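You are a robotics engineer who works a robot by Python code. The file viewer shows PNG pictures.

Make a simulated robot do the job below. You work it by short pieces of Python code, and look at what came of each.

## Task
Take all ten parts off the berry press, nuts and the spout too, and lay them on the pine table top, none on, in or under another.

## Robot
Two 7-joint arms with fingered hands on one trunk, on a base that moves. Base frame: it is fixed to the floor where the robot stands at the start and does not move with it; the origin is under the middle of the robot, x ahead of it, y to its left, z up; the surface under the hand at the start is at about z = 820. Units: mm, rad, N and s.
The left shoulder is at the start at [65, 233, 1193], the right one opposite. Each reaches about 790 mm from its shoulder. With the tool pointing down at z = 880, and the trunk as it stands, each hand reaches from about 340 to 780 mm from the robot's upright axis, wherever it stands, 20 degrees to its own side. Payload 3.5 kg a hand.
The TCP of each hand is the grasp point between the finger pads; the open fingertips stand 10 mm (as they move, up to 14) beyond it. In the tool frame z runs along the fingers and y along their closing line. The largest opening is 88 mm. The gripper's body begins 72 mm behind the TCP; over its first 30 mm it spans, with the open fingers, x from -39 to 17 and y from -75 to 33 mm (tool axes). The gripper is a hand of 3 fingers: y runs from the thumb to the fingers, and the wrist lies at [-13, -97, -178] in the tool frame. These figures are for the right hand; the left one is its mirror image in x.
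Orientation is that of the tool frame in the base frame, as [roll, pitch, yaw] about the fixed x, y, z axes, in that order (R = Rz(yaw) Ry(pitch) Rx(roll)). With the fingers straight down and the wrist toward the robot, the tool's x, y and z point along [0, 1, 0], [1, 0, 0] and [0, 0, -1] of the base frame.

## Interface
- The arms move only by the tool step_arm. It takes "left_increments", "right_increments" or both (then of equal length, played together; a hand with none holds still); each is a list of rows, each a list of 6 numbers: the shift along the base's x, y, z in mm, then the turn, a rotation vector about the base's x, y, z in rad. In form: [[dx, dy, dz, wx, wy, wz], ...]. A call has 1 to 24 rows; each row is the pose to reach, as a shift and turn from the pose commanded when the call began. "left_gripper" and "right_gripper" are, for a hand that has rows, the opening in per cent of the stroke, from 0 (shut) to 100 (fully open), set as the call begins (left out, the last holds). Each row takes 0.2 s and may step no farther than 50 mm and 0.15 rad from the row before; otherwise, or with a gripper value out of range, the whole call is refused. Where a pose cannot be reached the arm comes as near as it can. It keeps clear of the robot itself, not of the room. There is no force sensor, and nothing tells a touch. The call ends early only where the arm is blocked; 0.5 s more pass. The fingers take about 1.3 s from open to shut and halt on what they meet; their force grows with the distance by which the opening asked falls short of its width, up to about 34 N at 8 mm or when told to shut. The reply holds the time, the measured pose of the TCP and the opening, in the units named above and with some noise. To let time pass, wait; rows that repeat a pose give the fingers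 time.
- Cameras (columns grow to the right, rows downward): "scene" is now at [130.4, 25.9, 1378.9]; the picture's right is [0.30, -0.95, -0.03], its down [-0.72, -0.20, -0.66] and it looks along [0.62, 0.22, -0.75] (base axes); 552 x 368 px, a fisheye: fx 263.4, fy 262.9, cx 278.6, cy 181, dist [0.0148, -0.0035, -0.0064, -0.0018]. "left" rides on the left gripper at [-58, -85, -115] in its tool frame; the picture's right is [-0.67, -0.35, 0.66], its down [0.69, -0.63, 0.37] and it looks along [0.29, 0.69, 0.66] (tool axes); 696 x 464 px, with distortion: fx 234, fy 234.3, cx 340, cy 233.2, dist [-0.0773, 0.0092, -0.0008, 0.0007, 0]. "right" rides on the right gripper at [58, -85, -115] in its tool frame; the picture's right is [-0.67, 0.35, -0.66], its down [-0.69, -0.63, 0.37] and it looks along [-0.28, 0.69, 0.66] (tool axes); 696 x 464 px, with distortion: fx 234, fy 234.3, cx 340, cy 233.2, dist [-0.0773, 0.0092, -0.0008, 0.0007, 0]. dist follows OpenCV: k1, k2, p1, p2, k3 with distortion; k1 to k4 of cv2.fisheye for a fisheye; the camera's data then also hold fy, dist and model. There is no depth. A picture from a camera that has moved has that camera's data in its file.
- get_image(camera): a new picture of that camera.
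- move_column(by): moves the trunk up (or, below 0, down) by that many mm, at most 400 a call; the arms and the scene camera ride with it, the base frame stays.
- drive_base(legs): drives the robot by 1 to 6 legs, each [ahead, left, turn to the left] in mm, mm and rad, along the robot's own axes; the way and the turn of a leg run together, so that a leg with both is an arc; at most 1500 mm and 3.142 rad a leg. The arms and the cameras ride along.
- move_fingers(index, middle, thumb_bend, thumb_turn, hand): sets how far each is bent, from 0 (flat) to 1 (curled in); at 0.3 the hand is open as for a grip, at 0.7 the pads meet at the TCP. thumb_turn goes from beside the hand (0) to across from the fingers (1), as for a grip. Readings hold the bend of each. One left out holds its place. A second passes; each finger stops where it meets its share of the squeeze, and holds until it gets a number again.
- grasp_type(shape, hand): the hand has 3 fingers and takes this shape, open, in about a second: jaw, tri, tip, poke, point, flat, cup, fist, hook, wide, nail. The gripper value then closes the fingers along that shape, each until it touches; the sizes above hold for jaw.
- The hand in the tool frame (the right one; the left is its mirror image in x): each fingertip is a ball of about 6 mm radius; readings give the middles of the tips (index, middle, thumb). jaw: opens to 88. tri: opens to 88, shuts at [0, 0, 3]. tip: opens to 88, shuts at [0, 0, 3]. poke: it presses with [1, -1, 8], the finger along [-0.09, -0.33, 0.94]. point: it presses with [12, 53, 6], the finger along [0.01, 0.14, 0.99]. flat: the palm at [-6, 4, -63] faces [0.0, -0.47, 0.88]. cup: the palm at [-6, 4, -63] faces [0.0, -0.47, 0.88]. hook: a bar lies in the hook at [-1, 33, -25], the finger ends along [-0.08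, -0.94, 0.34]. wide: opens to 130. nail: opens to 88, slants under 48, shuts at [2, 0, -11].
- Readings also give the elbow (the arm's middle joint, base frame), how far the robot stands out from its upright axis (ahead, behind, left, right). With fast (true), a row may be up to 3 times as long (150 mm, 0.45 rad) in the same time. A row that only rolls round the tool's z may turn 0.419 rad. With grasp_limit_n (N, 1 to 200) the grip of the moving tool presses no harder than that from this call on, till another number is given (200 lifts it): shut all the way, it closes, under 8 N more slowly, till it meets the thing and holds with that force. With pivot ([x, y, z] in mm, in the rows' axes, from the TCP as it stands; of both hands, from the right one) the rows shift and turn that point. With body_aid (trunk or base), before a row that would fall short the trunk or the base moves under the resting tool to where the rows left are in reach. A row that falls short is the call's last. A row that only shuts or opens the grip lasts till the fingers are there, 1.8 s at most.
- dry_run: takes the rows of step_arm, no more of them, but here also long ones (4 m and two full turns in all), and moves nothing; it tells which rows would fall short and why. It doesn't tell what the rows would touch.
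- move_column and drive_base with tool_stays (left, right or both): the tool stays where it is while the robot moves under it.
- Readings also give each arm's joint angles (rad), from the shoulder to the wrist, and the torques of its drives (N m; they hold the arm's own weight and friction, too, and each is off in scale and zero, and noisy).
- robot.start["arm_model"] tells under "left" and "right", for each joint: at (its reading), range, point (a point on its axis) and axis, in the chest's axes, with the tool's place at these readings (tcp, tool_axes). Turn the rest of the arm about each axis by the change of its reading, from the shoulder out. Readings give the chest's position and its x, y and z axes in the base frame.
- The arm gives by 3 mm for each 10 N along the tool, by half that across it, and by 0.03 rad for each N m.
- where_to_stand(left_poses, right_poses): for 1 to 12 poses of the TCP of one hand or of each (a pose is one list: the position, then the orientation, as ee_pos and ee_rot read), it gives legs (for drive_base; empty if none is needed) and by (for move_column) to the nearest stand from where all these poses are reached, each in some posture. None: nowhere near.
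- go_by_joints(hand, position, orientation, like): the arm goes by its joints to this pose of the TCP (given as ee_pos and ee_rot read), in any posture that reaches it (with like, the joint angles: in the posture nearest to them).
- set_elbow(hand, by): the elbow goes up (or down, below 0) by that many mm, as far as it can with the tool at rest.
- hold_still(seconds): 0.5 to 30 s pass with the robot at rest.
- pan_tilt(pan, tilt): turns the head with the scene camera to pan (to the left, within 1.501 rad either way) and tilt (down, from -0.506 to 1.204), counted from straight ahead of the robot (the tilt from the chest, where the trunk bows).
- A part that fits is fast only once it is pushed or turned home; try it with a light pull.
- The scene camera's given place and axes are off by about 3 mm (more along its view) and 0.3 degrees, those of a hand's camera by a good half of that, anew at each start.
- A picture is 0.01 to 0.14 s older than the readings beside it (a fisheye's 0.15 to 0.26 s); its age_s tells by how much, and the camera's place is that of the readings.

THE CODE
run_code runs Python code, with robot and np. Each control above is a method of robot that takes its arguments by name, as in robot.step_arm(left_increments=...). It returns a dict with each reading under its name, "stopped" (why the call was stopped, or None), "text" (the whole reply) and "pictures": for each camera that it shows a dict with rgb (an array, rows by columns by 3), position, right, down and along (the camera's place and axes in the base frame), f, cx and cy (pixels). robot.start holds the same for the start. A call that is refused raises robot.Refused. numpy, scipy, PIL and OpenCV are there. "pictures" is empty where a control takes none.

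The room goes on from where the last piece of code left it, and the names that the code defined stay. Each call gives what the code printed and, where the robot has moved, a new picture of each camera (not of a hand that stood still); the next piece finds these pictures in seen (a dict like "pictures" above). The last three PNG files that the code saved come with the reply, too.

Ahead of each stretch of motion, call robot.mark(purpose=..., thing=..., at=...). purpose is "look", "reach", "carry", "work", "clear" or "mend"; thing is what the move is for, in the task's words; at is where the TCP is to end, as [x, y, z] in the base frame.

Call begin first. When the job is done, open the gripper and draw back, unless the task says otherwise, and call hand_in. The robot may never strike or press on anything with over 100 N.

Request:
begin()

```text
The code runs in /workdir/runs/start0.
time: 0.0
left_ee_pos: [394.0, 258.2, 1290.4]
left_ee_rot: [3.14, 0.001, 1.57]
left_grip_width: 87.6
left_shape: jaw
left_bend: [0.3, 0.3, 0.3, 0.97]
left_fingertips: [[-4.5, 48.7, 2.3], [9.1, 50.1, 3.2], [-0.2, -50.1, 0.9]]
left_joint angles: [1.864, 1.543, -0.798, 2.016, 2.508, -2.204, 1.745]
left_joint torques: [10.82, 0.74, 3.41, -2.61, -0.19, -0.04, 0.02]
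left_elbow: [186.7, 483.8, 1312.3]
right_ee_pos: [404.4, -29.0, 1215.0]
right_ee_rot: [3.141, -0.001, 1.569]
right_grip_width: 87.6
right_shape: jaw
right_bend: [0.3, 0.3, 0.3, 0.97]
right_fingertips: [[4.6, 48.8, 2.1], [-8.9, 50.0, 3.9], [0.3, -50.1, 0.7]]
right_joint angles: [2.292, 0.941, -1.381, 2.011, -2.086, 1.836, -2.142]
right_joint torques: [9.57, 2.39, 5.19, -2.87, -0.35, -0.18, -0.04]
right_elbow: [276.9, -330.0, 1397.2]
trunk travel left (down, up): [-250.0, 205.0]
robot x, y, heading: [-0.5, -0.6, 0.003]
stands out: [468.0, 230.0, 552.0, 384.0]
chest position: [6.5, 0.8, 1171.9]
chest axes: [[0.9935, -0.0001, -0.1141], [0.0, 1.0, -0.0009], [0.1141, 0.0009, 0.9935]]
head pan, tilt: [0.302, 0.742]
at 0 s; pictures: scene, right, left
```

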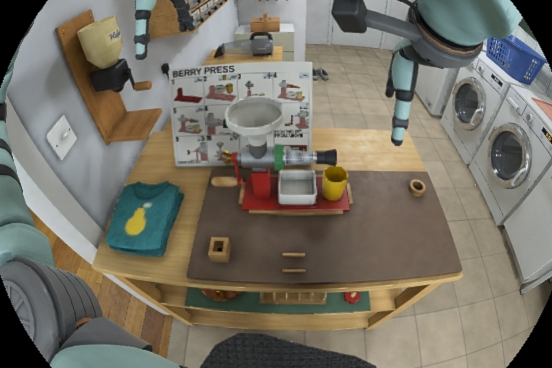

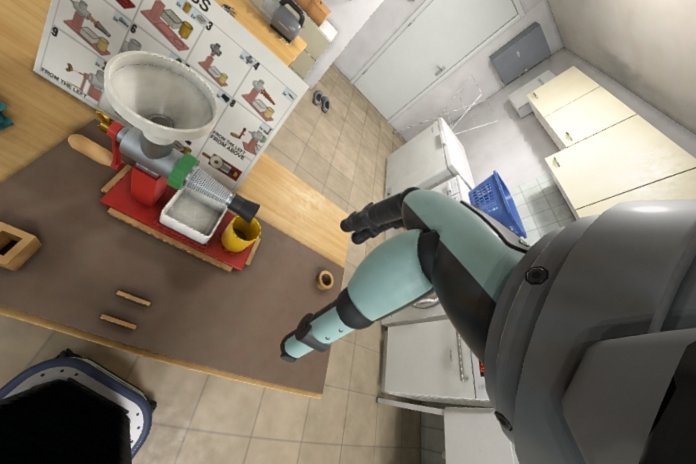

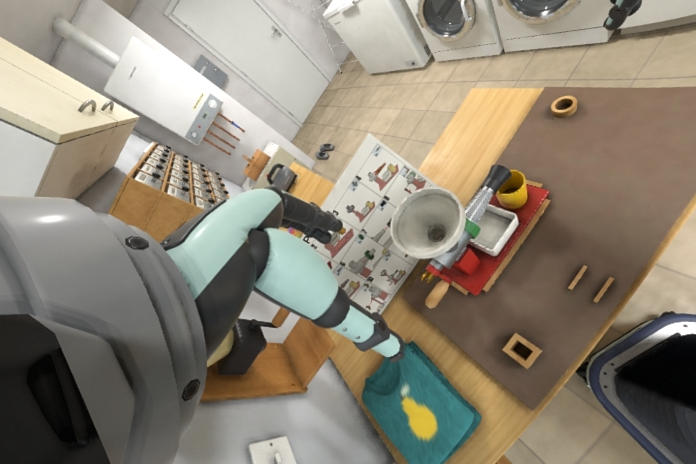

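```python
import numpy as np, cv2, json
from PIL import Image
S=robot.start
print(S.keys())
for k,v in S['pictures'].items():
    print(k,{a:(b if a!='rgb' else b.shape) for a,b in v.items()})
print(S['arm_model'])
def crop(p,box,s,name):
    im=Image.fromarray(p['rgb'] if isinstance(p,dict) else p).crop(box)
    im=im.resize((int(im.width*s),int(im.height*s)),Image.LANCZOS); im.save(name)
crop(S['pictures']['scene'],(160,50,380,230),5,'a.png')
crop(S['pictures']['right'],(20,0,320,280),4,'b.png')
crop(S['pictures']['left'],(300,120,580,330),4,'c.png')
```

```text
dict_keys(['stopped', 'text', 'time', 'left_ee_pos', 'left_ee_rot', 'left_grip_width', 'left_shape', 'left_bend', 'left_fingertips', 'left_joint angles', 'left_joint torques', 'left_elbow', 'right_ee_pos', 'right_ee_rot', 'right_grip_width', 'right_shape', 'right_bend', 'right_fingertips', 'right_joint angles', 'right_joint torques', 'right_elbow', 'trunk travel left (down, up)', 'robot x, y, heading', 'stands out', 'chest position', 'chest axes', 'head pan, tilt', 'pictures', 'arm_model'])
scene {'position': array([ 130.4,   25.9, 1378.9]), 'right': array([ 0.2954, -0.9548, -0.0331]), 'down': array([-0.7248, -0.2014, -0.6589]), 'along': array([ 0.6224,  0.2186, -0.7515]), 'f': 263.4, 'cx': 278.6, 'cy': 181.0, 'fy': 262.9, 'dist': array([ 0.0148, -0.0035, -0.0064, -0.0018]), 'model': 'fisheye', 'age_s': 0.203, 'rgb': (368, 552, 3)}
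right {'position': array([ 318.8,   28.1, 1330.9]), 'right': array([ 0.3517, -0.6696,  0.6542]), 'down': array([-0.6295, -0.6864, -0.364 ]), 'along': array([ 0.6928, -0.2839, -0.6629]), 'f': 234.0, 'cx': 340.0, 'cy': 233.2, 'fy': 234.3, 'dist': array([-0.0773,  0.0092, -0.0008,  0.0007,  0.    ]), 'model': 'radial', 'age_s': 0.114, 'rgb': (464, 696, 3)}
left {'position': array([ 310.5,  199.1, 1408.1]), 'right': array([-0.3481, -0.6714, -0.6542]), 'down': array([-0.6302,  0.6843, -0.3669]), 'along': array([ 0.6941,  0.2845, -0.6613]), 'f': 234.0, 'cx': 340.0, 'cy': 233.2, 'fy': 234.3, 'dist': array([-0.0773,  0.0092, -0.0008,  0.0007,  0.    ]), 'model': 'radial', 'age_s': 0.125, 'rgb': (464, 696, 3)}
{'left': {'at': [1.86436, 1.54374, -0.79831, 2.01516, 2.50786, -2.20435, 1.74498], 'range': [[-1.15192, 2.96706], [-0.40143, 2.56563], [-2.56563, 2.56563], [0.03491, 2.51327], [-2.86234, 2.86234], [-2.86234, 2.86234], [-3.00197, 3.00197]], 'point': [[37.0, 172.0, 1.1], [56.0, 231.8, 25.7], [83.7, 311.0, 59.2], [161.2, 482.1, 159.1], [199.4, 425.3, 226.3], [252.0, 268.5, 328.4], [289.9, 268.5, 288.7]], 'axis': [[0.0008, -0.9551, -0.2964], [-0.2916, -0.2837, 0.9135], [-0.3066, -0.8769, -0.3702], [0.8412, -0.0676, -0.5365], [-0.2704, 0.8066, -0.5257], [-0.9623, 0.1495, -0.2271], [-0.6905, -0.0002, 0.7233]], 'slides': [False, False, False, False, False, False, False], 'tcp': [368.9, 255.8, 163.1], 'tool_axes': [[-0.0006, 1.0, -0.0003], [0.9932, 0.0006, 0.1161], [0.1161, -0.0002, -0.9932]]}, 'right': {'at': [2.29197, 0.94038, -1.38143, 2.01079, -2.08497, 1.83644, -2.14152], 'range': [[-1.15192, 2.96706], [-0.40143, 2.56563], [-2.56563, 2.56563], [0.03491, 2.51327], [-2.86234, 2.86234], [-2.86234, 2.86234], [-3.00197, 3.00197]], 'point': [[37.0, -174.0, 0.8], [51.9, -231.7, 32.4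], [106.2, -269.2, 94.1], [241.9, -330.4, 246.1], [264.2, -238.7, 263.4], [269.9, -44.6, 255.0], [307.9, -44.5, 215.2]], 'axis': [[-0.0006, -0.9556, 0.2947], [0.662, -0.2213, -0.7161], [0.6006, -0.4149, 0.6835], [-0.7346, 0.0511, 0.6766], [0.0297, 0.9986, -0.0432], [-0.1833, 0.469, -0.864], [0.6895, 0.0016, -0.7243]], 'slides': [False, False, False, False, False, False, False], 'tcp': [386.6, -31.5, 89.5], 'tool_axes': [[-0.0008, 1.0, 0.0015], [0.9934, 0.0006, 0.1148], [0.1148, 0.0016, -0.9934]]}}
at 0 s; pictures: a.png, b.png, c.png
```

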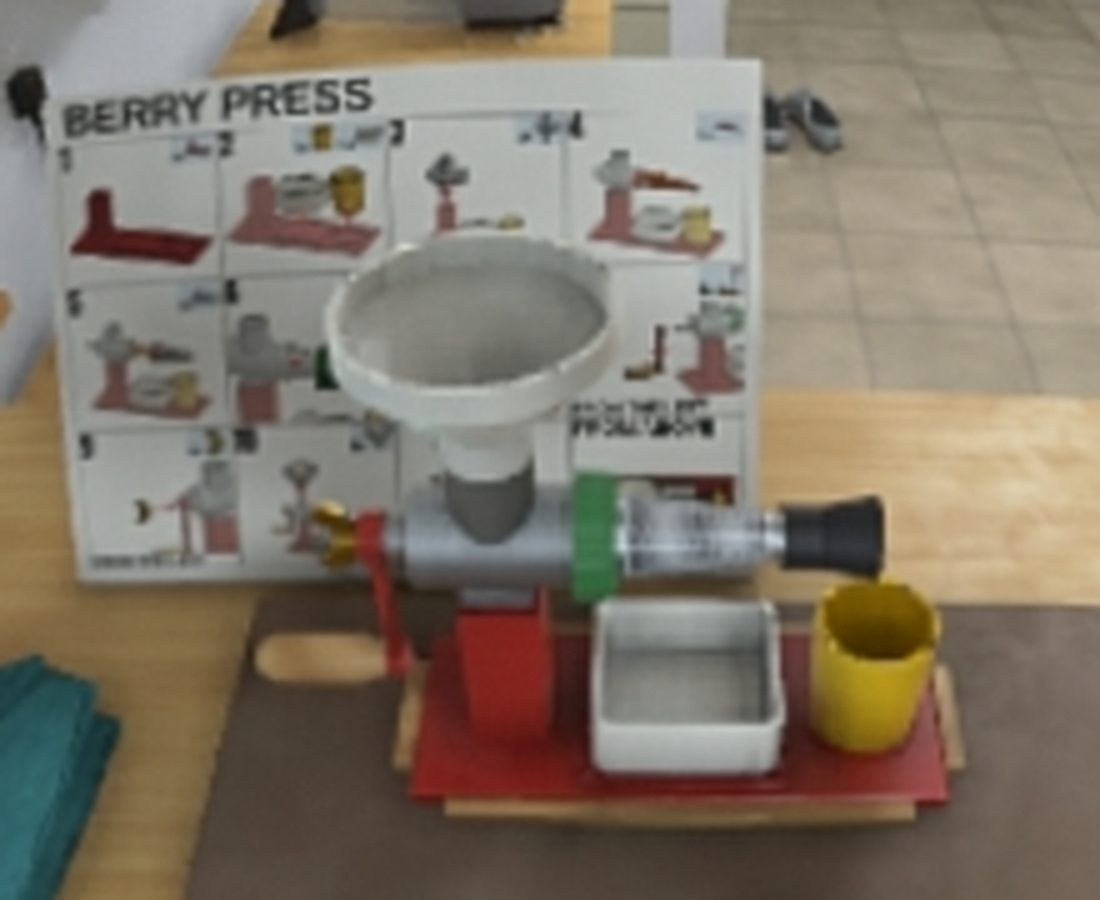

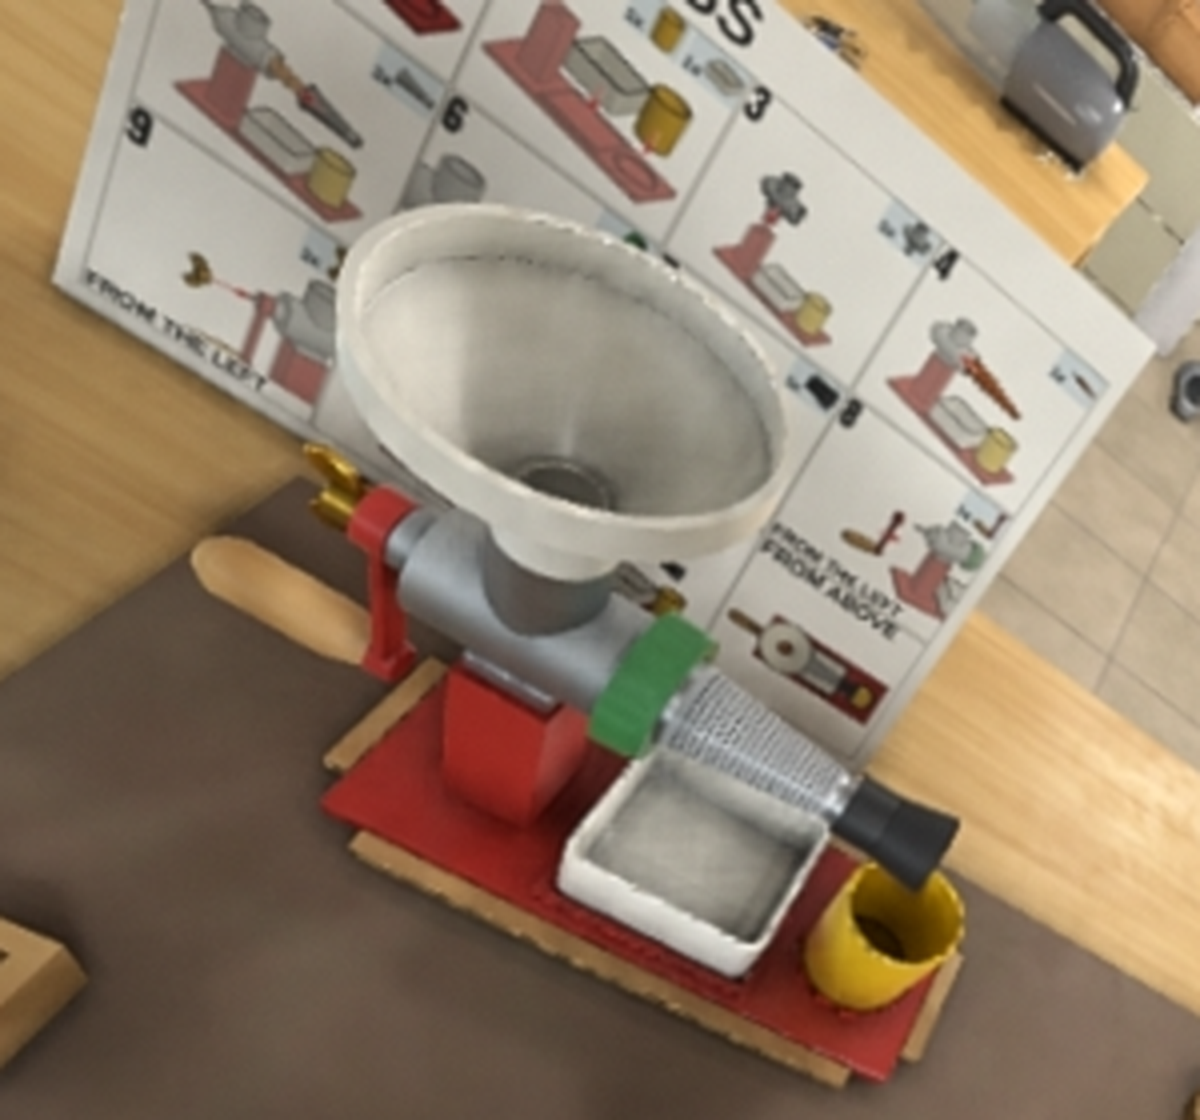

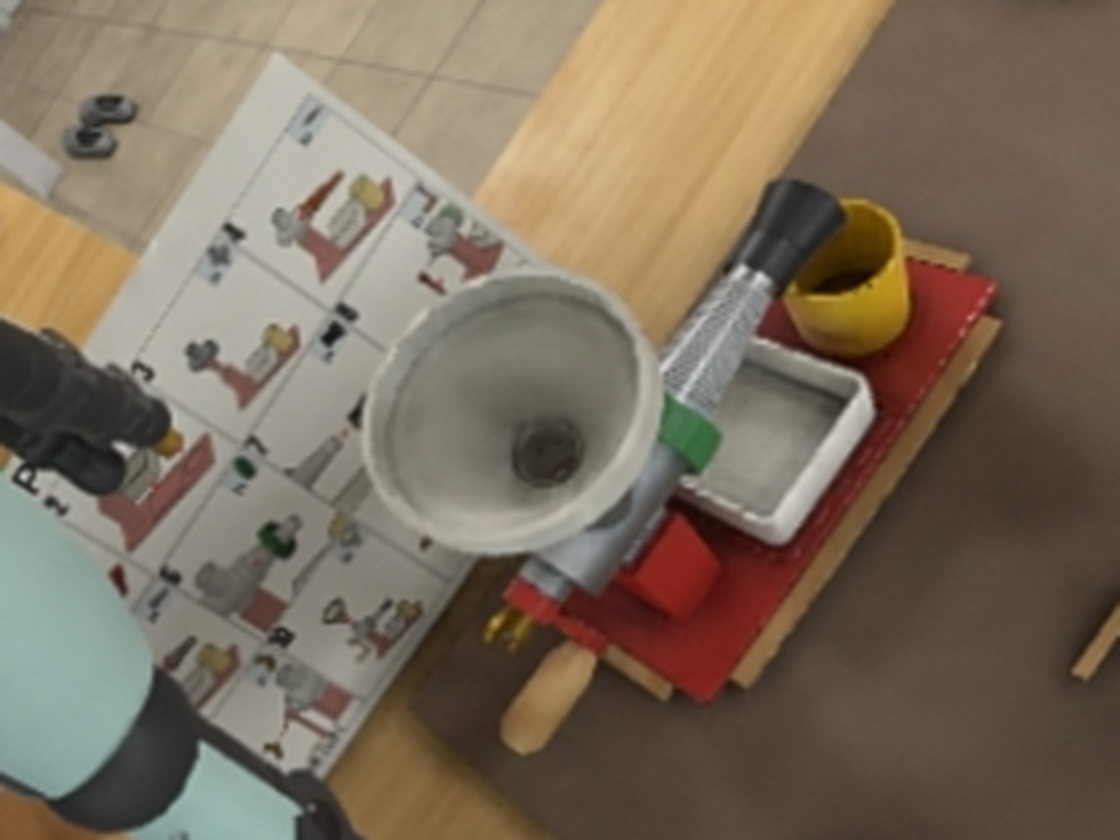

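```python
from scipy.spatial.transform import Rotation as Rot
from scipy.optimize import least_squares
def camR(p): 
    M=np.array([p['right'],p['down'],p['along']]).T
    u,s,vt=np.linalg.svd(M); return u@vt
def Kmat(p): return np.array([[p['f'],0,p['cx']],[0,p.get('fy',p['f']),p['cy']],[0,0,1.]])
def proj(p,X):
    X=np.atleast_2d(np.array(X,float)); Xc=(X-p['position'])@camR(p)
    d=np.array(p['dist'])
    if p['model']=='fisheye':
        r=np.hypot(Xc[:,0],Xc[:,1]); th=np.arctan2(r,Xc[:,2])
        td=th*(1+d[0]*th**2+d[1]*th**4+d[2]*th**6+d[3]*th**8)
        x=td*Xc[:,0]/np.maximum(r,1e-9); y=td*Xc[:,1]/np.maximum(r,1e-9)
    else:
        a=Xc[:,0]/Xc[:,2]; b=Xc[:,1]/Xc[:,2]; r2=a*a+b*b
        k=1+d[0]*r2+d[1]*r2**2+d[4]*r2**3
        x=a*k+2*d[2]*a*b+d[3]*(r2+2*a*a); y=b*k+d[2]*(r2+2*b*b)+2*d[3]*a*b
        bad=(Xc[:,2]<=1)|(r2>6); x=np.where(bad,-99,x); y=np.where(bad,-99,y)
    return np.c_[p['f']*x+p['cx'],p['fy']*y+p['cy']]
def ray(p,uv):
    uv=np.array(uv,float).reshape(1,1,2)
    if p['model']=='fisheye': n=cv2.fisheye.undistortPoints(uv,Kmat(p),np.array(p['dist']))
    else: n=cv2.undistortPointsIter(uv,Kmat(p),np.array(p['dist']),None,None,(3,50,1e-9))
    v=camR(p)@np.array([n[0,0,0],n[0,0,1],1]); return v/np.linalg.norm(v)
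def onz(p,uv,z):
    r=ray(p,uv); return p['position']+r*(z-p['position'][2])/r[2]
def onplane(p,uv,p0,n):
    r=ray(p,uv); return p['position']+r*((np.array(p0)-p['position'])@n)/(r@n)
def tri(*obs):
    A=np.zeros((3,3)); b=np.zeros(3)
    for p,uv in obs:
        r=ray(p,uv); M=np.eye(3)-np.outer(r,r); A+=M; b+=M@p['position']
    X=np.linalg.solve(A,b)
    return X.round(1),[float(np.linalg.norm(proj(p,X)[0]-uv).round(1)) for p,uv in obs]
def avg(cam,n=8):
    ps=[]
    for i in range(n):
        r=robot.get_image(camera=cam); ps.append(r['pictures'][cam])
    q=dict(ps[-1]); q['rgb']=np.mean([p['rgb'].astype(float) for p in ps],0).round().astype(np.uint8)
    for k in ['position','right','down','along']: q[k]=np.mean([p[k] for p in ps],0)
    return q
def ortho(p,o,u,v,ur,vr,s):
    # plane view: origin o, axes u (right) v (down), ranges in mm, s px/mm
    U,V=np.meshgrid(np.arange(ur[0],ur[1],1/s),np.arange(vr[0],vr[1],1/s))
    X=np.array(o)+U.reshape(-1,1)*np.array(u)+V.reshape(-1,1)*np.array(v)
    m=proj(p,X).reshape(U.shape+(2,)).astype(np.float32)
    return cv2.remap(p['rgb'],m[...,0],m[...,1],cv2.INTER_CUBIC)
def grid(im,ur,vr,s,step,lab=lambda u,v:(u,v)):
    im=im.copy(); ov=im.copy()
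    for u in np.arange(np.ceil(ur[0]/step)*step,ur[1],step):
        x=int((u-ur[0])*s); cv2.line(ov,(x,0),(x,im.shape[0]),(0,255,255),1)
    for v in np.arange(np.ceil(vr[0]/step)*step,vr[1],step):
        y=int((v-vr[0])*s); cv2.line(ov,(0,y),(im.shape[1],y),(0,255,255),1)
    im=cv2.addWeighted(ov,0.3,im,0.7,0)
    for u in np.arange(np.ceil(ur[0]/step)*step,ur[1],step):
        cv2.putText(im,'%d'%lab(u,0)[0],(int((u-ur[0])*s)+2,12),0,0.4,(0,0,255),1)
    for v in np.arange(np.ceil(vr[0]/step)*step,vr[1],step):
        cv2.putText(im,'%d'%lab(0,v)[1],(2,int((v-vr[0])*s)-2),0,0.4,(0,0,255),1)
    return im
def top(p,z,xr,yr,s,step=50,name=None):
    ur=(-yr[1],-yr[0]); vr=(-xr[1],-xr[0])
    im=grid(ortho(p,[0,0,z],[0,-1,0],[-1,0,0],ur,vr,s),ur,vr,s,step,lambda u,v:(-u,-v))
    if name: Image.fromarray(im).save(name)
    return im
P0={c:avg(c) for c in ['scene','right','left']}
for c,n in zip(['scene','right','left'],'abc'):
    top(P0[c],820,(200,1100),(-450,750),0.95,50,n+'.png')
```

```text
at 0 s; pictures: a.png, b.png, c.png
```

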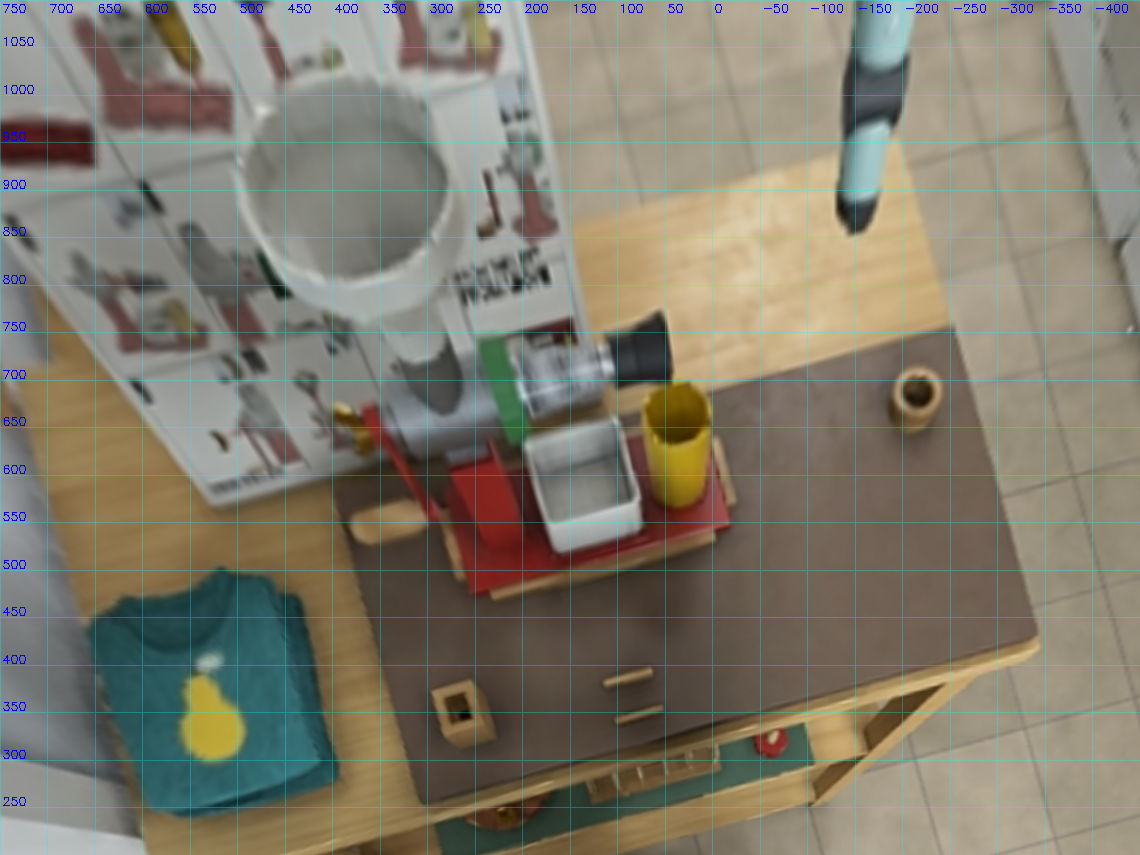

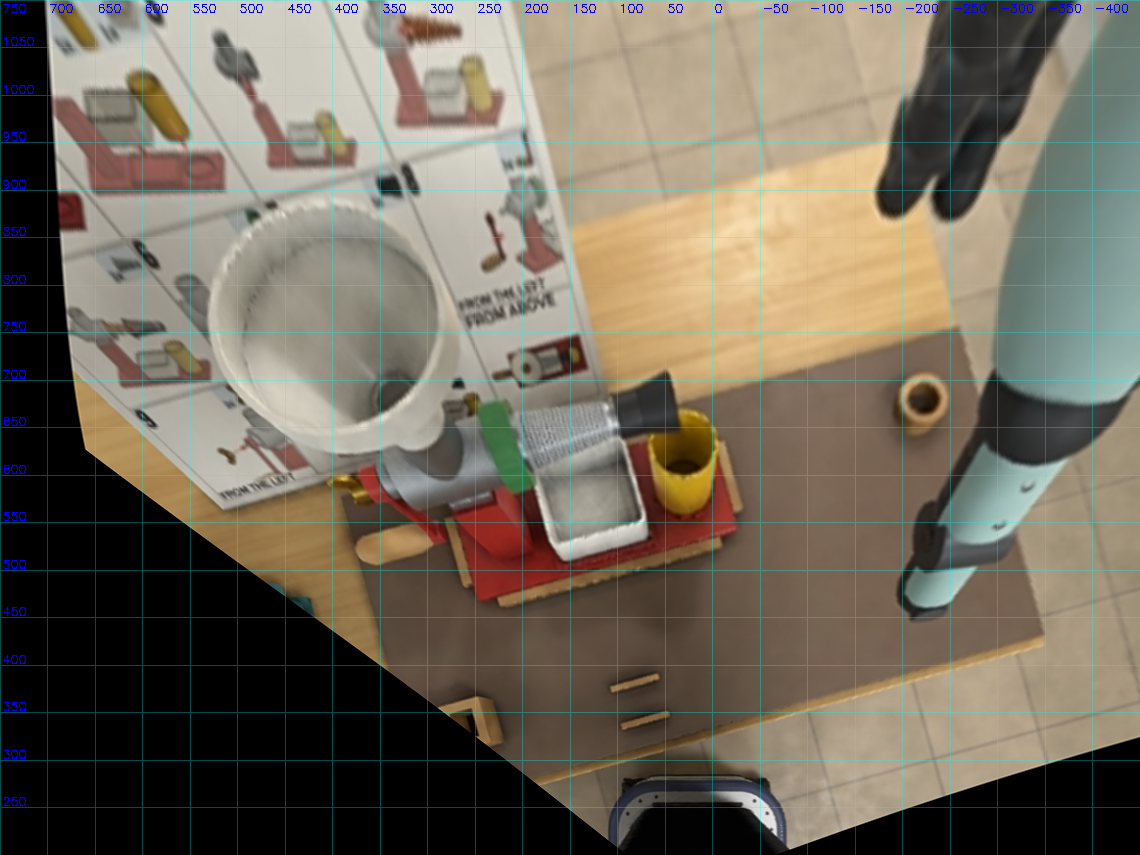

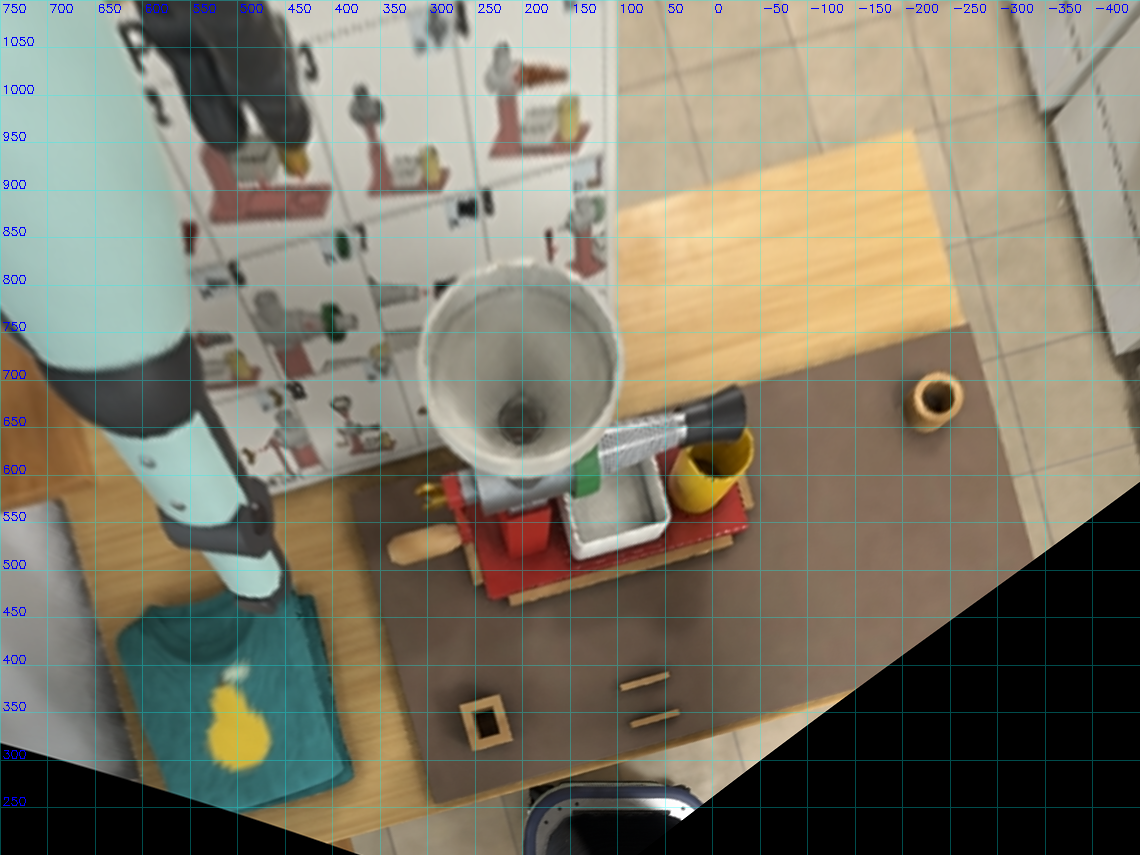

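```python
def zoom(p,box,s,name,pts=None,step=10):
    im=Image.fromarray(p['rgb']).crop(box)
    im=np.array(im.resize((int(im.width*s),int(im.height*s)),Image.BICUBIC))
    T=lambda u,v:(int(round((u-box[0]+0.5)*s)),int(round((v-box[1]+0.5)*s)))
    if step:
      for u in range(int(np.ceil(box[0]/step)*step),box[2],step):
        x=T(u,0)[0]; cv2.line(im,(x,0),(x,6),(255,0,0),1)
        if u%(2*step)==0: cv2.putText(im,str(u),(x-12,18),0,0.4,(0,0,255),1)
      for v in range(int(np.ceil(box[1]/step)*step),box[3],step):
        y=T(0,v)[1]; cv2.line(im,(0,y),(6,y),(255,0,0),1)
        if v%(2*step)==0: cv2.putText(im,str(v),(8,y+4),0,0.4,(0,0,255),1)
    if pts is not None:
        for q in proj(p,pts):
            if np.all(np.abs(q)<5000): cv2.circle(im,T(*q),1,(255,0,255),-1)
    if name: Image.fromarray(im).save(name)
    return im
zoom(P0['right'],(60,40,280,280),5,'a.png')
zoom(P0['left'],(380,150,580,320),6,'b.png')
zoom(P0['scene'],(200,90,370,225),7,'c.png')
```

```text
at 0 s; pictures: a.png, b.png, c.png
```

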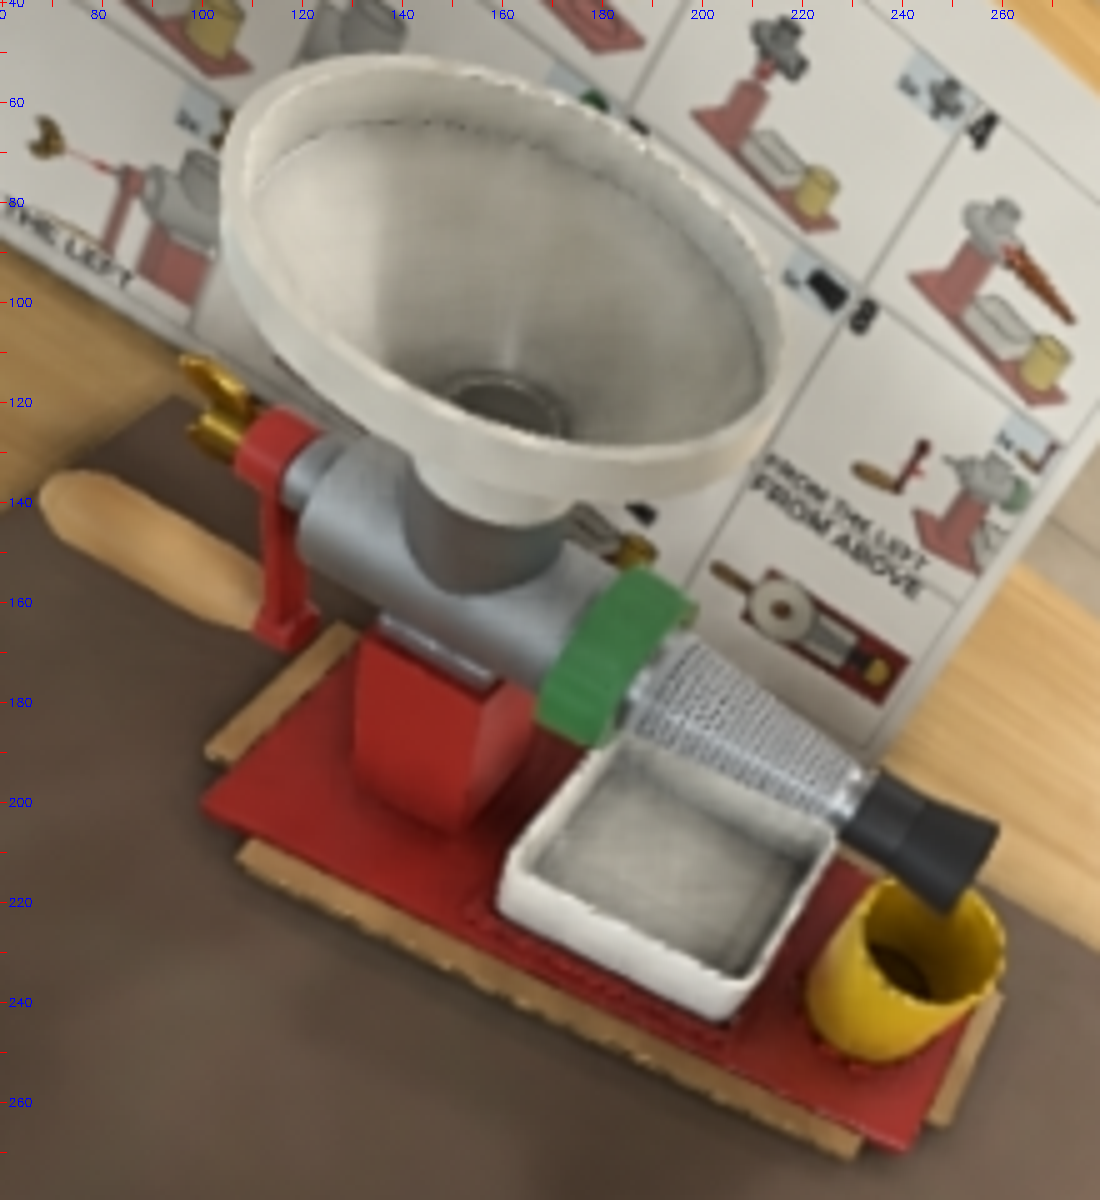

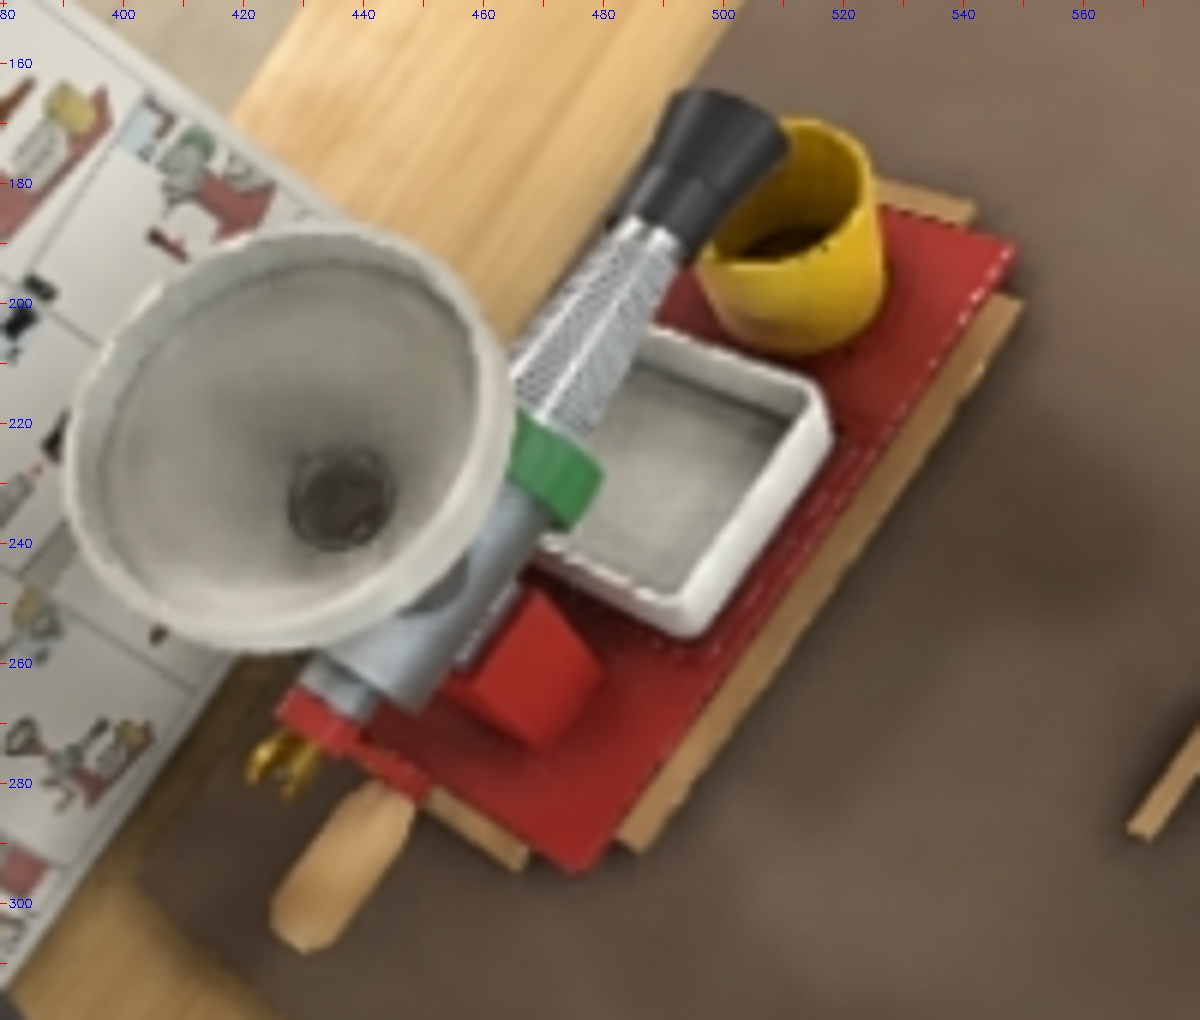

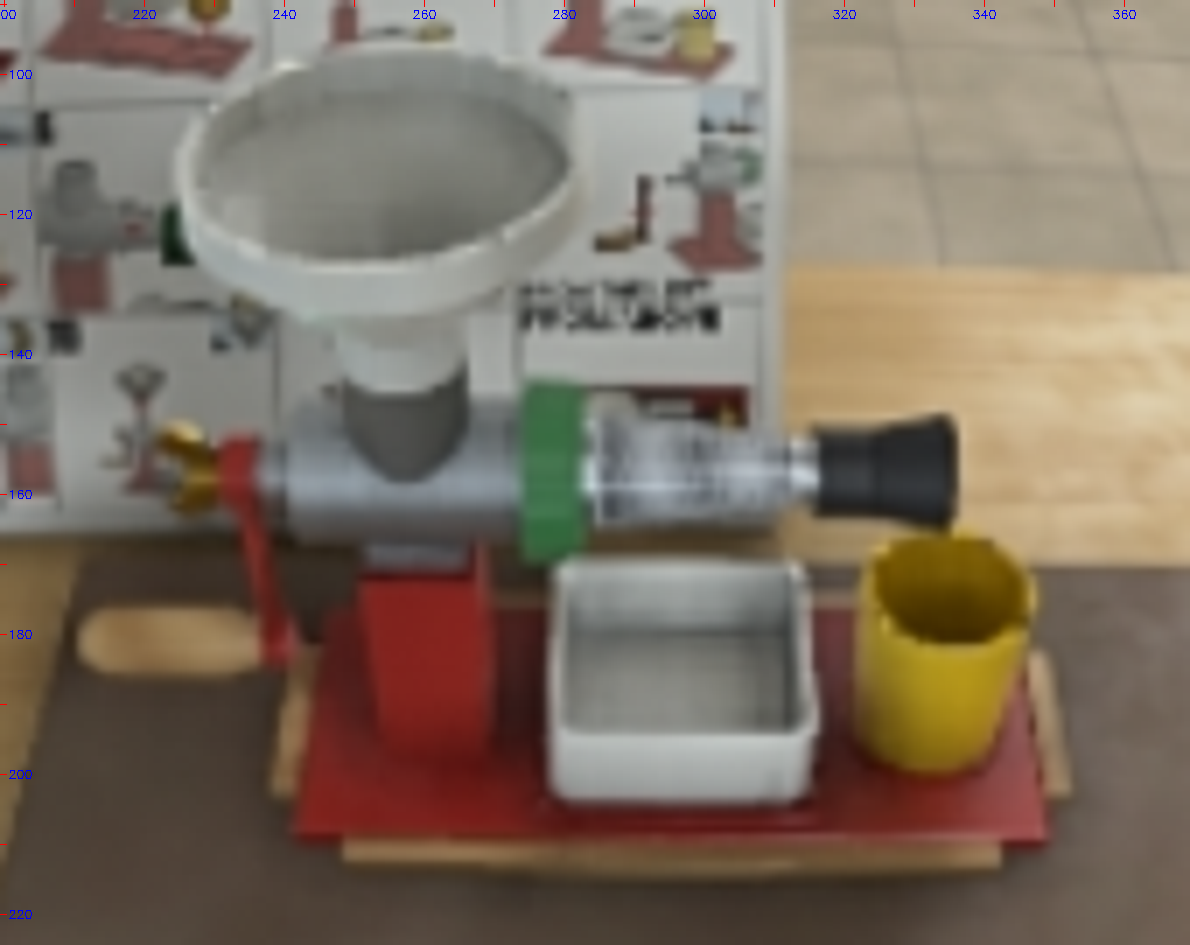

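```python
def Z(box,s): return lambda x,y:(box[0]+x/s-0.5,box[1]+y/s-0.5)
zr=Z((60,40),5); zl=Z((380,150),6); zs=Z((200,90),7)
R_,L_,S_=P0['right'],P0['left'],P0['scene']
pts={
'baseFL':[(R_,zr(203,802)),(L_,zl(578,873)),(S_,zs(294,835))],
'baseFR':[(R_,zr(906,1149)),(L_,zl(1014,245)),(S_,zs(1047,838))],
'colTopFL':[(R_,zr(357,642)),(L_,zl(465,700)),(S_,zs(360,573))],
'colTopFR':[(R_,zr(485,707)),(L_,zl(538,592)),(S_,zs(478,575))],
'colBotFR':[(R_,zr(457,833)),(L_,zl(605,668)),(S_,zs(487,757))],
'handleEnd':[(R_,zr(50,490)),(L_,zl(295,935)),(S_,zs(82,640))],
'wingTop':[(R_,zr(192,365)),(L_,zl(255,765)),(S_,zs(172,432))],
'matBL':[(R_,zr(178,397)),(L_,zl(135,880)),(S_,zs(80,560))],
}
for k,o in pts.items(): print(k,tri(*o), tri(*o[:2]))
# table corners via ortho coordinates at z=820
def fromtop(p,x,y): return (p,proj(p,[1100-y/0.95,750-x/0.95,820])[0])
print('matBR',tri(fromtop(S_,953,325),fromtop(R_,960,326),fromtop(L_,967,323)))
print('matFL',tri(fromtop(S_,422,804),fromtop(L_,433,803)))
print('matFR',tri(fromtop(S_,1038,636),fromtop(R_,1044,636)))
print('tabBR',tri(fromtop(S_,900,140),fromtop(L_,912,129)))
print('strip1 L',tri(fromtop(S_,604,683),fromtop(R_,611,689),fromtop(L_,621,687)))
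print('strip1 R',tri(fromtop(S_,652,671),fromtop(R_,658,677),fromtop(L_,669,675)))
print('ring top',tri(fromtop(S_,918,392),fromtop(R_,925,398),fromtop(L_,938,398)))
print('sheet BL',tri(fromtop(S_,213,505),fromtop(R_,225,509)))
```

```text
baseFL (array([459.8, 236.1, 849.5]), [1.7, 2.1, 2.6]) (array([460.5, 232.3, 853.3]), [0.6, 0.4])
baseFR (array([529.7, -20. , 852.1]), [0.4, 2.3, 2.3]) (array([528.2, -20.3, 860.5]), [0.9, 0.9])
colTopFL (array([497.5, 216.7, 946.3]), [3.3, 0.4, 1.8]) (array([501.8, 217.5, 934.4]), [0.7, 0.6])
colTopFR (array([507.3, 178.7, 948.9]), [2.0, 1.1, 1.8]) (array([509.6, 177.4, 944.5]), [0.8, 0.6])
colBotFR (array([507.2, 179.5, 856.9]), [1.1, 2.1, 2.5]) (array([507.4, 176.4, 861.1]), [0.9, 0.7])
handleEnd (array([486.1, 321.8, 898.7]), [2.2, 2.5, 2.9]) (array([487.1, 317.6, 900.5]), [1.4, 0.9])
wingTop (array([500.9, 276.4, 994.8]), [2.2, 2.0, 1.7]) (array([502.2, 275. , 993.3]), [2.1, 1.4])
matBL (array([566.9, 378.3, 842.3]), [2.2, 1.8, 2.5]) (array([568.6, 375. , 841.6]), [0.9, 0.7])
matBR (array([ 739.9, -247.5,  840.5]), [1.4, 0.5, 1.7])
matFL (array([253.1, 294.6, 835.8]), [1.8, 2.7])
matFR (array([ 428.3, -341.2,  826.4]), [0.9, 1.1])
tabBR (array([ 946.7, -197.8,  829.7]), [1.4, 1.8])
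strip1 L (array([371. , 104.5, 849.4]), [2.7, 1.7, 2.2])
strip1 R (array([382.7,  57.1, 850.8]), [2.5, 1.1, 2.3])
ring top (array([ 651.6, -202.7,  861. ]), [1.6, 0.3, 1.9])
sheet BL (array([568.1, 522.9, 816.4]), [1.4, 3.4])
at 0 s; pictures: none, as the robot has not moved
```

```python
def gray(im): return cv2.cvtColor(im,cv2.COLOR_RGB2GRAY).astype(np.float32)
def match_plane(pa,pb,centers,z,half,s,search):
    out=[]
    for c in centers:
        o=[c[0],c[1],z]
        ua=proj(pa,[o])[0]; ub=proj(pb,[o])[0]
        def inside(p,u): h,w=p['rgb'].shape[:2]; return 20<u[0]<w-20 and 20<u[1]<h-20
        if not(inside(pa,ua) and inside(pb,ub)): continue
        A=gray(ortho(pa,o,[1,0,0],[0,1,0],(-half,half),(-half,half),s))
        B=gray(ortho(pb,o,[1,0,0],[0,1,0],(-half-search,half+search),(-half-search,half+search),s))
        f=lambda I:cv2.GaussianBlur(I,(0,0),1.5)-cv2.GaussianBlur(I,(0,0),6)
        A=f(A);B=f(B)
        gx=cv2.Sobel(A,-1,1,0); gy=cv2.Sobel(A,-1,0,1)
        ev=np.linalg.eigvalsh([[np.mean(gx*gx),np.mean(gx*gy)],[np.mean(gx*gy),np.mean(gy*gy)]])
        if ev[0]/ev[1]<0.2 or ev[0]<2: continue
        r=cv2.matchTemplate(B,A,cv2.TM_CCOEFF_NORMED); _,mx,_,l=cv2.minMaxLoc(r)
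        if mx<0.8 or min(l)==0 or l[0]==r.shape[1]-1 or l[1]==r.shape[0]-1: continue
        x,y=l; dx=0.5*(r[y,x-1]-r[y,x+1])/(r[y,x-1]-2*r[y,x]+r[y,x+1]); dy=0.5*(r[y-1,x]-r[y+1,x])/(r[y-1,x]-2*r[y,x]+r[y+1,x])
        d=np.array([(x+dx)/s-search,(y+dy)/s-search,0])
        out.append((np.array(o,float),ua,proj(pb,[np.array(o)+d])[0],mx,d))
    return out
M=[]
cf=[(x,y) for x in range(0,3000,150) for y in range(-1500,1200,150)]
ct=[(x,y) for x in range(250,950,30) for y in range(-350,600,30)]
for a,b in [('scene','right'),('scene','left'),('right','left')]:
    mf=match_plane(P0[a],P0[b],cf,0,130,0.25,60); mt=match_plane(P0[a],P0[b],ct,840,30,1,12)
    print(a,b,len(mf),len(mt))
    for m in mf: print('  F',m[0][:2],m[4][:2].round(1),round(m[3],2))
    for m in mt: print('  T',m[0][:2],m[4][:2].round(1),round(m[3],2))
    M+=[(a,b,'F',m) for m in mf]+[(a,b,'T',m) for m in mt]
```

```text
scene right 23 52
  F [  600. -1200.] [  8.7 -11.6] 0.96
  F [  750. -1350.] [  7.7 -13.8] 0.89
  F [  750. -1200.] [  9.1 -10.9] 0.96
  F [  900. -1350.] [  8.7 -17.2] 0.9
  F [ 1200. -1350.] [  8.7 -14.8] 0.93
  F [2250. -150.] [10.5 -4.4] 0.92
  F [2250.    0.] [ 9.3 -5.3] 0.92
  F [2250.  150.] [ 8.1 -5.2] 0.91
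  F [2400. -150.] [ 9.7 -6.4] 0.91
  F [2400.    0.] [ 6.6 -6.7] 0.93
  F [2400.  150.] [ 2.5 -7.1] 0.9
  F [2550. -150.] [10.4 -8.4] 0.88
  F [2550.    0.] [ 6.6 -8.4] 0.96
  F [2550.  150.] [  3.  -10.2] 0.89
  F [2550.  300.] [ -2.2 -10.9] 0.93
  F [2700. -150.] [10.7 -9.8] 0.87
  F [2700.    0.] [ 6.3 -8. ] 0.94
  F [2700.  150.] [ 6.  -9.1] 0.9
  F [2700.  300.] [ 5.1 -9.5] 0.8
  F [2850. -150.] [10.8 -8.4] 0.93
  F [2850.    0.] [ 5.4 -9. ] 0.94
  F [2850.  150.] [  0.6 -10.6] 0.92
  F [2850.  300.] [ 6.2 -4.7] 0.93
  T [370.  40.] [ 0.9 -6.5] 0.9
  T [400.  40.] [ 1.1 -6.4] 0.89
  T [400. 130.] [ 0.  -6.8] 0.96
  T [400. 220.] [-10.6  -7.8] 0.81
  T [400. 250.] [-11.   -7.4] 0.89
  T [ 430. -320.] [10.1 -3.1] 0.8
  T [430. 220.] [ 1.5 -8.6] 0.82
  T [430. 250.] [ 1.8 -8. ] 0.87
  T [460. 250.] [-0.1 -8. ] 0.92
  T [460. 280.] [ 0.2 -7.9] 0.92
  T [490. -20.] [ 0.3 -5.9] 0.92
  T [490. 160.] [-1.2 -4.3] 0.92
  T [490. 190.] [-1.3 -5.2] 0.87
  T [520. -20.] [-0.5 -5.8] 0.89
  T [520.  10.] [-0.3 -5.8] 0.83
  T [550. -20.] [-1.1 -5.7] 0.87
  T [550.  10.] [-1.3 -5.9] 0.81
  T [ 610. -170.] [ 3.1 -6. ] 0.84
  T [ 640. -230.] [-1.1 -5.2] 0.83
  T [ 640. -200.] [-0.9 -5.2] 0.93
  T [ 670. -230.] [-1.2 -5.5] 0.93
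  T [ 670. -200.] [-1.3 -5.3] 0.96
  T [ 670. -170.] [-1.3 -5.4] 0.93
  T [670. -20.] [ 4.  -6.4] 0.86
  T [ 700. -230.] [-1.4 -5.6] 0.89
  T [ 700. -200.] [-1.1 -5.3] 0.85
  T [ 730. -230.] [ 4.  -4.7] 0.93
  T [730. -20.] [ 6.2 -5.1] 0.81
  T [730.  10.] [ 5.9 -5.6] 0.86
  T [760. -80.] [ 7.3 -4.6] 0.81
  T [760.  10.] [ 5.8 -4.9] 0.82
  T [ 790. -200.] [ 8.3 -4.7] 0.85
  T [ 790. -140.] [ 7.2 -3.6] 0.88
  T [ 790. -110.] [ 7.  -3.9] 0.87
  T [790. -80.] [ 7.  -4.1] 0.84
  T [790. -20.] [ 7.  -4.7] 0.81
  T [790.  10.] [ 6.9 -4.7] 0.85
  T [790.  40.] [ 6.2 -5.2] 0.82
  T [820. -80.] [ 7.1 -4. ] 0.91
  T [820. -50.] [ 6.4 -4.7] 0.91
  T [820. -20.] [ 6.3 -4.9] 0.89
  T [820.  10.] [ 6.4 -4.8] 0.9
  T [820.  40.] [ 6.1 -5. ] 0.87
  T [850. -80.] [ 6.8 -4.3] 0.9
  T [850. -50.] [ 6.9 -4.5] 0.85
  T [850. -20.] [ 6.7 -4.9] 0.84
  T [850.  10.] [ 5.8 -5.8] 0.87
  T [880. -80.] [ 6.2 -4.9] 0.9
  T [880. -50.] [ 5.5 -4. ] 0.83
  T [880. -20.] [ 4.5 -3.5] 0.81
  T [880.  10.] [ 4.9 -6. ] 0.84
  T [910. -80.] [ 6.2 -4.9] 0.88
scene left 20 10
  F [ 1200. -1200.] [ 16.6 -34.7] 0.92
  F [ 1350. -1200.] [ 15.2 -38.2] 0.89
  F [ 1800. -1200.] [ 24.2 -38.5] 0.83
  F [ 1800. -1050.] [ 22.9 -37.1] 0.93
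  F [ 1950. -1050.] [ 22.1 -38.5] 0.86
  F [2100. -900.] [ 34.  -35.1] 0.87
  F [2100. -750.] [ 29.3 -26.8] 0.94
  F [2250. -900.] [ 32.6 -35.7] 0.92
  F [2250. -750.] [ 30.2 -30.8] 0.9
  F [2400. -900.] [ 38.8 -36. ] 0.86
  F [2400. -150.] [ 23.8 -23.2] 0.83
  F [2550. -900.] [ 25.1 -40.8] 0.83
  F [2550. -150.] [ 26.9 -25.9] 0.81
  F [2700. -150.] [ 28.2 -28.2] 0.87
  F [2700.    0.] [ 22.8 -24.9] 0.94
  F [2700.  150.] [ 22.5 -25. ] 0.89
  F [2850. -150.] [ 29.2 -28.4] 0.93
  F [2850.    0.] [ 24.6 -25.3] 0.94
  F [2850.  150.] [ 17.7 -27.6] 0.93
  F [2850.  300.] [ 21.6 -21.6] 0.9
  T [340. 340.] [ 8.  -0.4] 0.86
  T [370.  40.] [  2.2 -10.1] 0.88
  T [370. 340.] [ 7.7 -0.8] 0.83
  T [400.  40.] [  3.  -10.9] 0.9
  T [400. 130.] [  1.6 -11.3] 0.96
  T [520. -20.] [  2.7 -11.1] 0.87
  T [520.  10.] [  2.7 -11.2] 0.8
  T [ 610. -200.] [ 7.2 -9.6] 0.82
  T [ 610. -170.] [ 8.  -8.5] 0.84
  T [ 730. -230.] [  8.9 -11.1] 0.88
right left 21 36
  F [2100. -300.] [ 12.1 -14.5] 0.94
  F [2100. -150.] [ 11.6 -16.5] 0.8
  F [2250. -450.] [ 13.8 -16.3] 0.88
  F [2250. -300.] [ 15.5 -16.6] 0.86
  F [2250. -150.] [ 14.5 -16.7] 0.82
  F [2400. -450.] [ 15.9 -17.1] 0.93
  F [2400. -300.] [ 14.6 -17.6] 0.94
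  F [2400. -150.] [ 14.4 -15.8] 0.8
  F [2550. -450.] [ 18.7 -16.2] 0.89
  F [2550. -300.] [ 18.5 -16.9] 0.95
  F [2700. -450.] [ 20.5 -21.2] 0.93
  F [2700. -300.] [ 17.3 -18.6] 0.95
  F [2700. -150.] [ 16.6 -17.9] 0.9
  F [2700.    0.] [ 15.8 -16.9] 0.95
  F [2700.  150.] [ 16.8 -17. ] 0.88
  F [2700.  300.] [ 18.6 -12.7] 0.87
  F [2850. -300.] [ 20.4 -18.7] 0.92
  F [2850. -150.] [ 20.5 -19. ] 0.92
  F [2850.  150.] [ 17.2 -17.3] 0.94
  F [2850.  300.] [ 15.  -15.4] 0.94
  F [2850.  450.] [ 16.1 -16. ] 0.92
  T [340. 190.] [ 1.  -2.7] 0.89
  T [370. 130.] [ 1.8 -4.2] 0.97
  T [400. 130.] [ 2.1 -4. ] 0.97
  T [430. 190.] [ 2.8 -3.4] 0.81
  T [430. 220.] [ 3.  -3.7] 0.81
  T [460. 220.] [ 1.9 -4.2] 0.95
  T [460. 250.] [ 1.7 -4.1] 0.93
  T [460. 280.] [ 2.  -4.1] 0.97
  T [490. 160.] [ 2.7 -9.1] 0.82
  T [490. 190.] [  3.9 -10.5] 0.82
  T [490. 220.] [ 1.6 -4.5] 0.83
  T [490. 280.] [-3.  -6.1] 0.81
  T [520. -20.] [ 3.  -5.2] 0.92
  T [520.  10.] [ 2.9 -5.6] 0.9
  T [550. -50.] [ 3.7 -5.8] 0.95
  T [550. 400.] [ 4.9 -0.2] 0.82
  T [580. 430.] [ 4.9 -4.7] 0.82
  T [ 610. -200.] [ 4.  -5.9] 0.82
  T [ 610. -170.] [ 5.3 -4.4] 0.85
  T [ 640. -230.] [  2.9 -10. ] 0.87
  T [ 640. -200.] [  2.9 -10.1] 0.92
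  T [ 670. -230.] [  2.9 -10.2] 0.94
  T [ 670. -200.] [  2.8 -10.2] 0.95
  T [ 670. -170.] [  2.9 -10.2] 0.94
  T [ 700. -230.] [ 3.1 -9.8] 0.9
  T [ 700. -200.] [  3.2 -10.1] 0.92
  T [ 730. -230.] [ 5.  -6.6] 0.92
  T [ 760. -230.] [ 4.2 -5.5] 0.81
  T [760.  10.] [6.7 0.1] 0.82
  T [820.  10.] [7.1 0.3] 0.91
  T [850.  40.] [7.  2.6] 0.86
  T [850.  70.] [ 8.  -1.1] 0.84
  T [880. -80.] [ 8.  -0.4] 0.81
  T [880. -50.] [ 8.  -0.1] 0.82
  T [880. -20.] [7.9 0.7] 0.85
  T [910. -50.] [5.8 6.9] 0.8
at 0 s; pictures: none, as the robot has not moved
```

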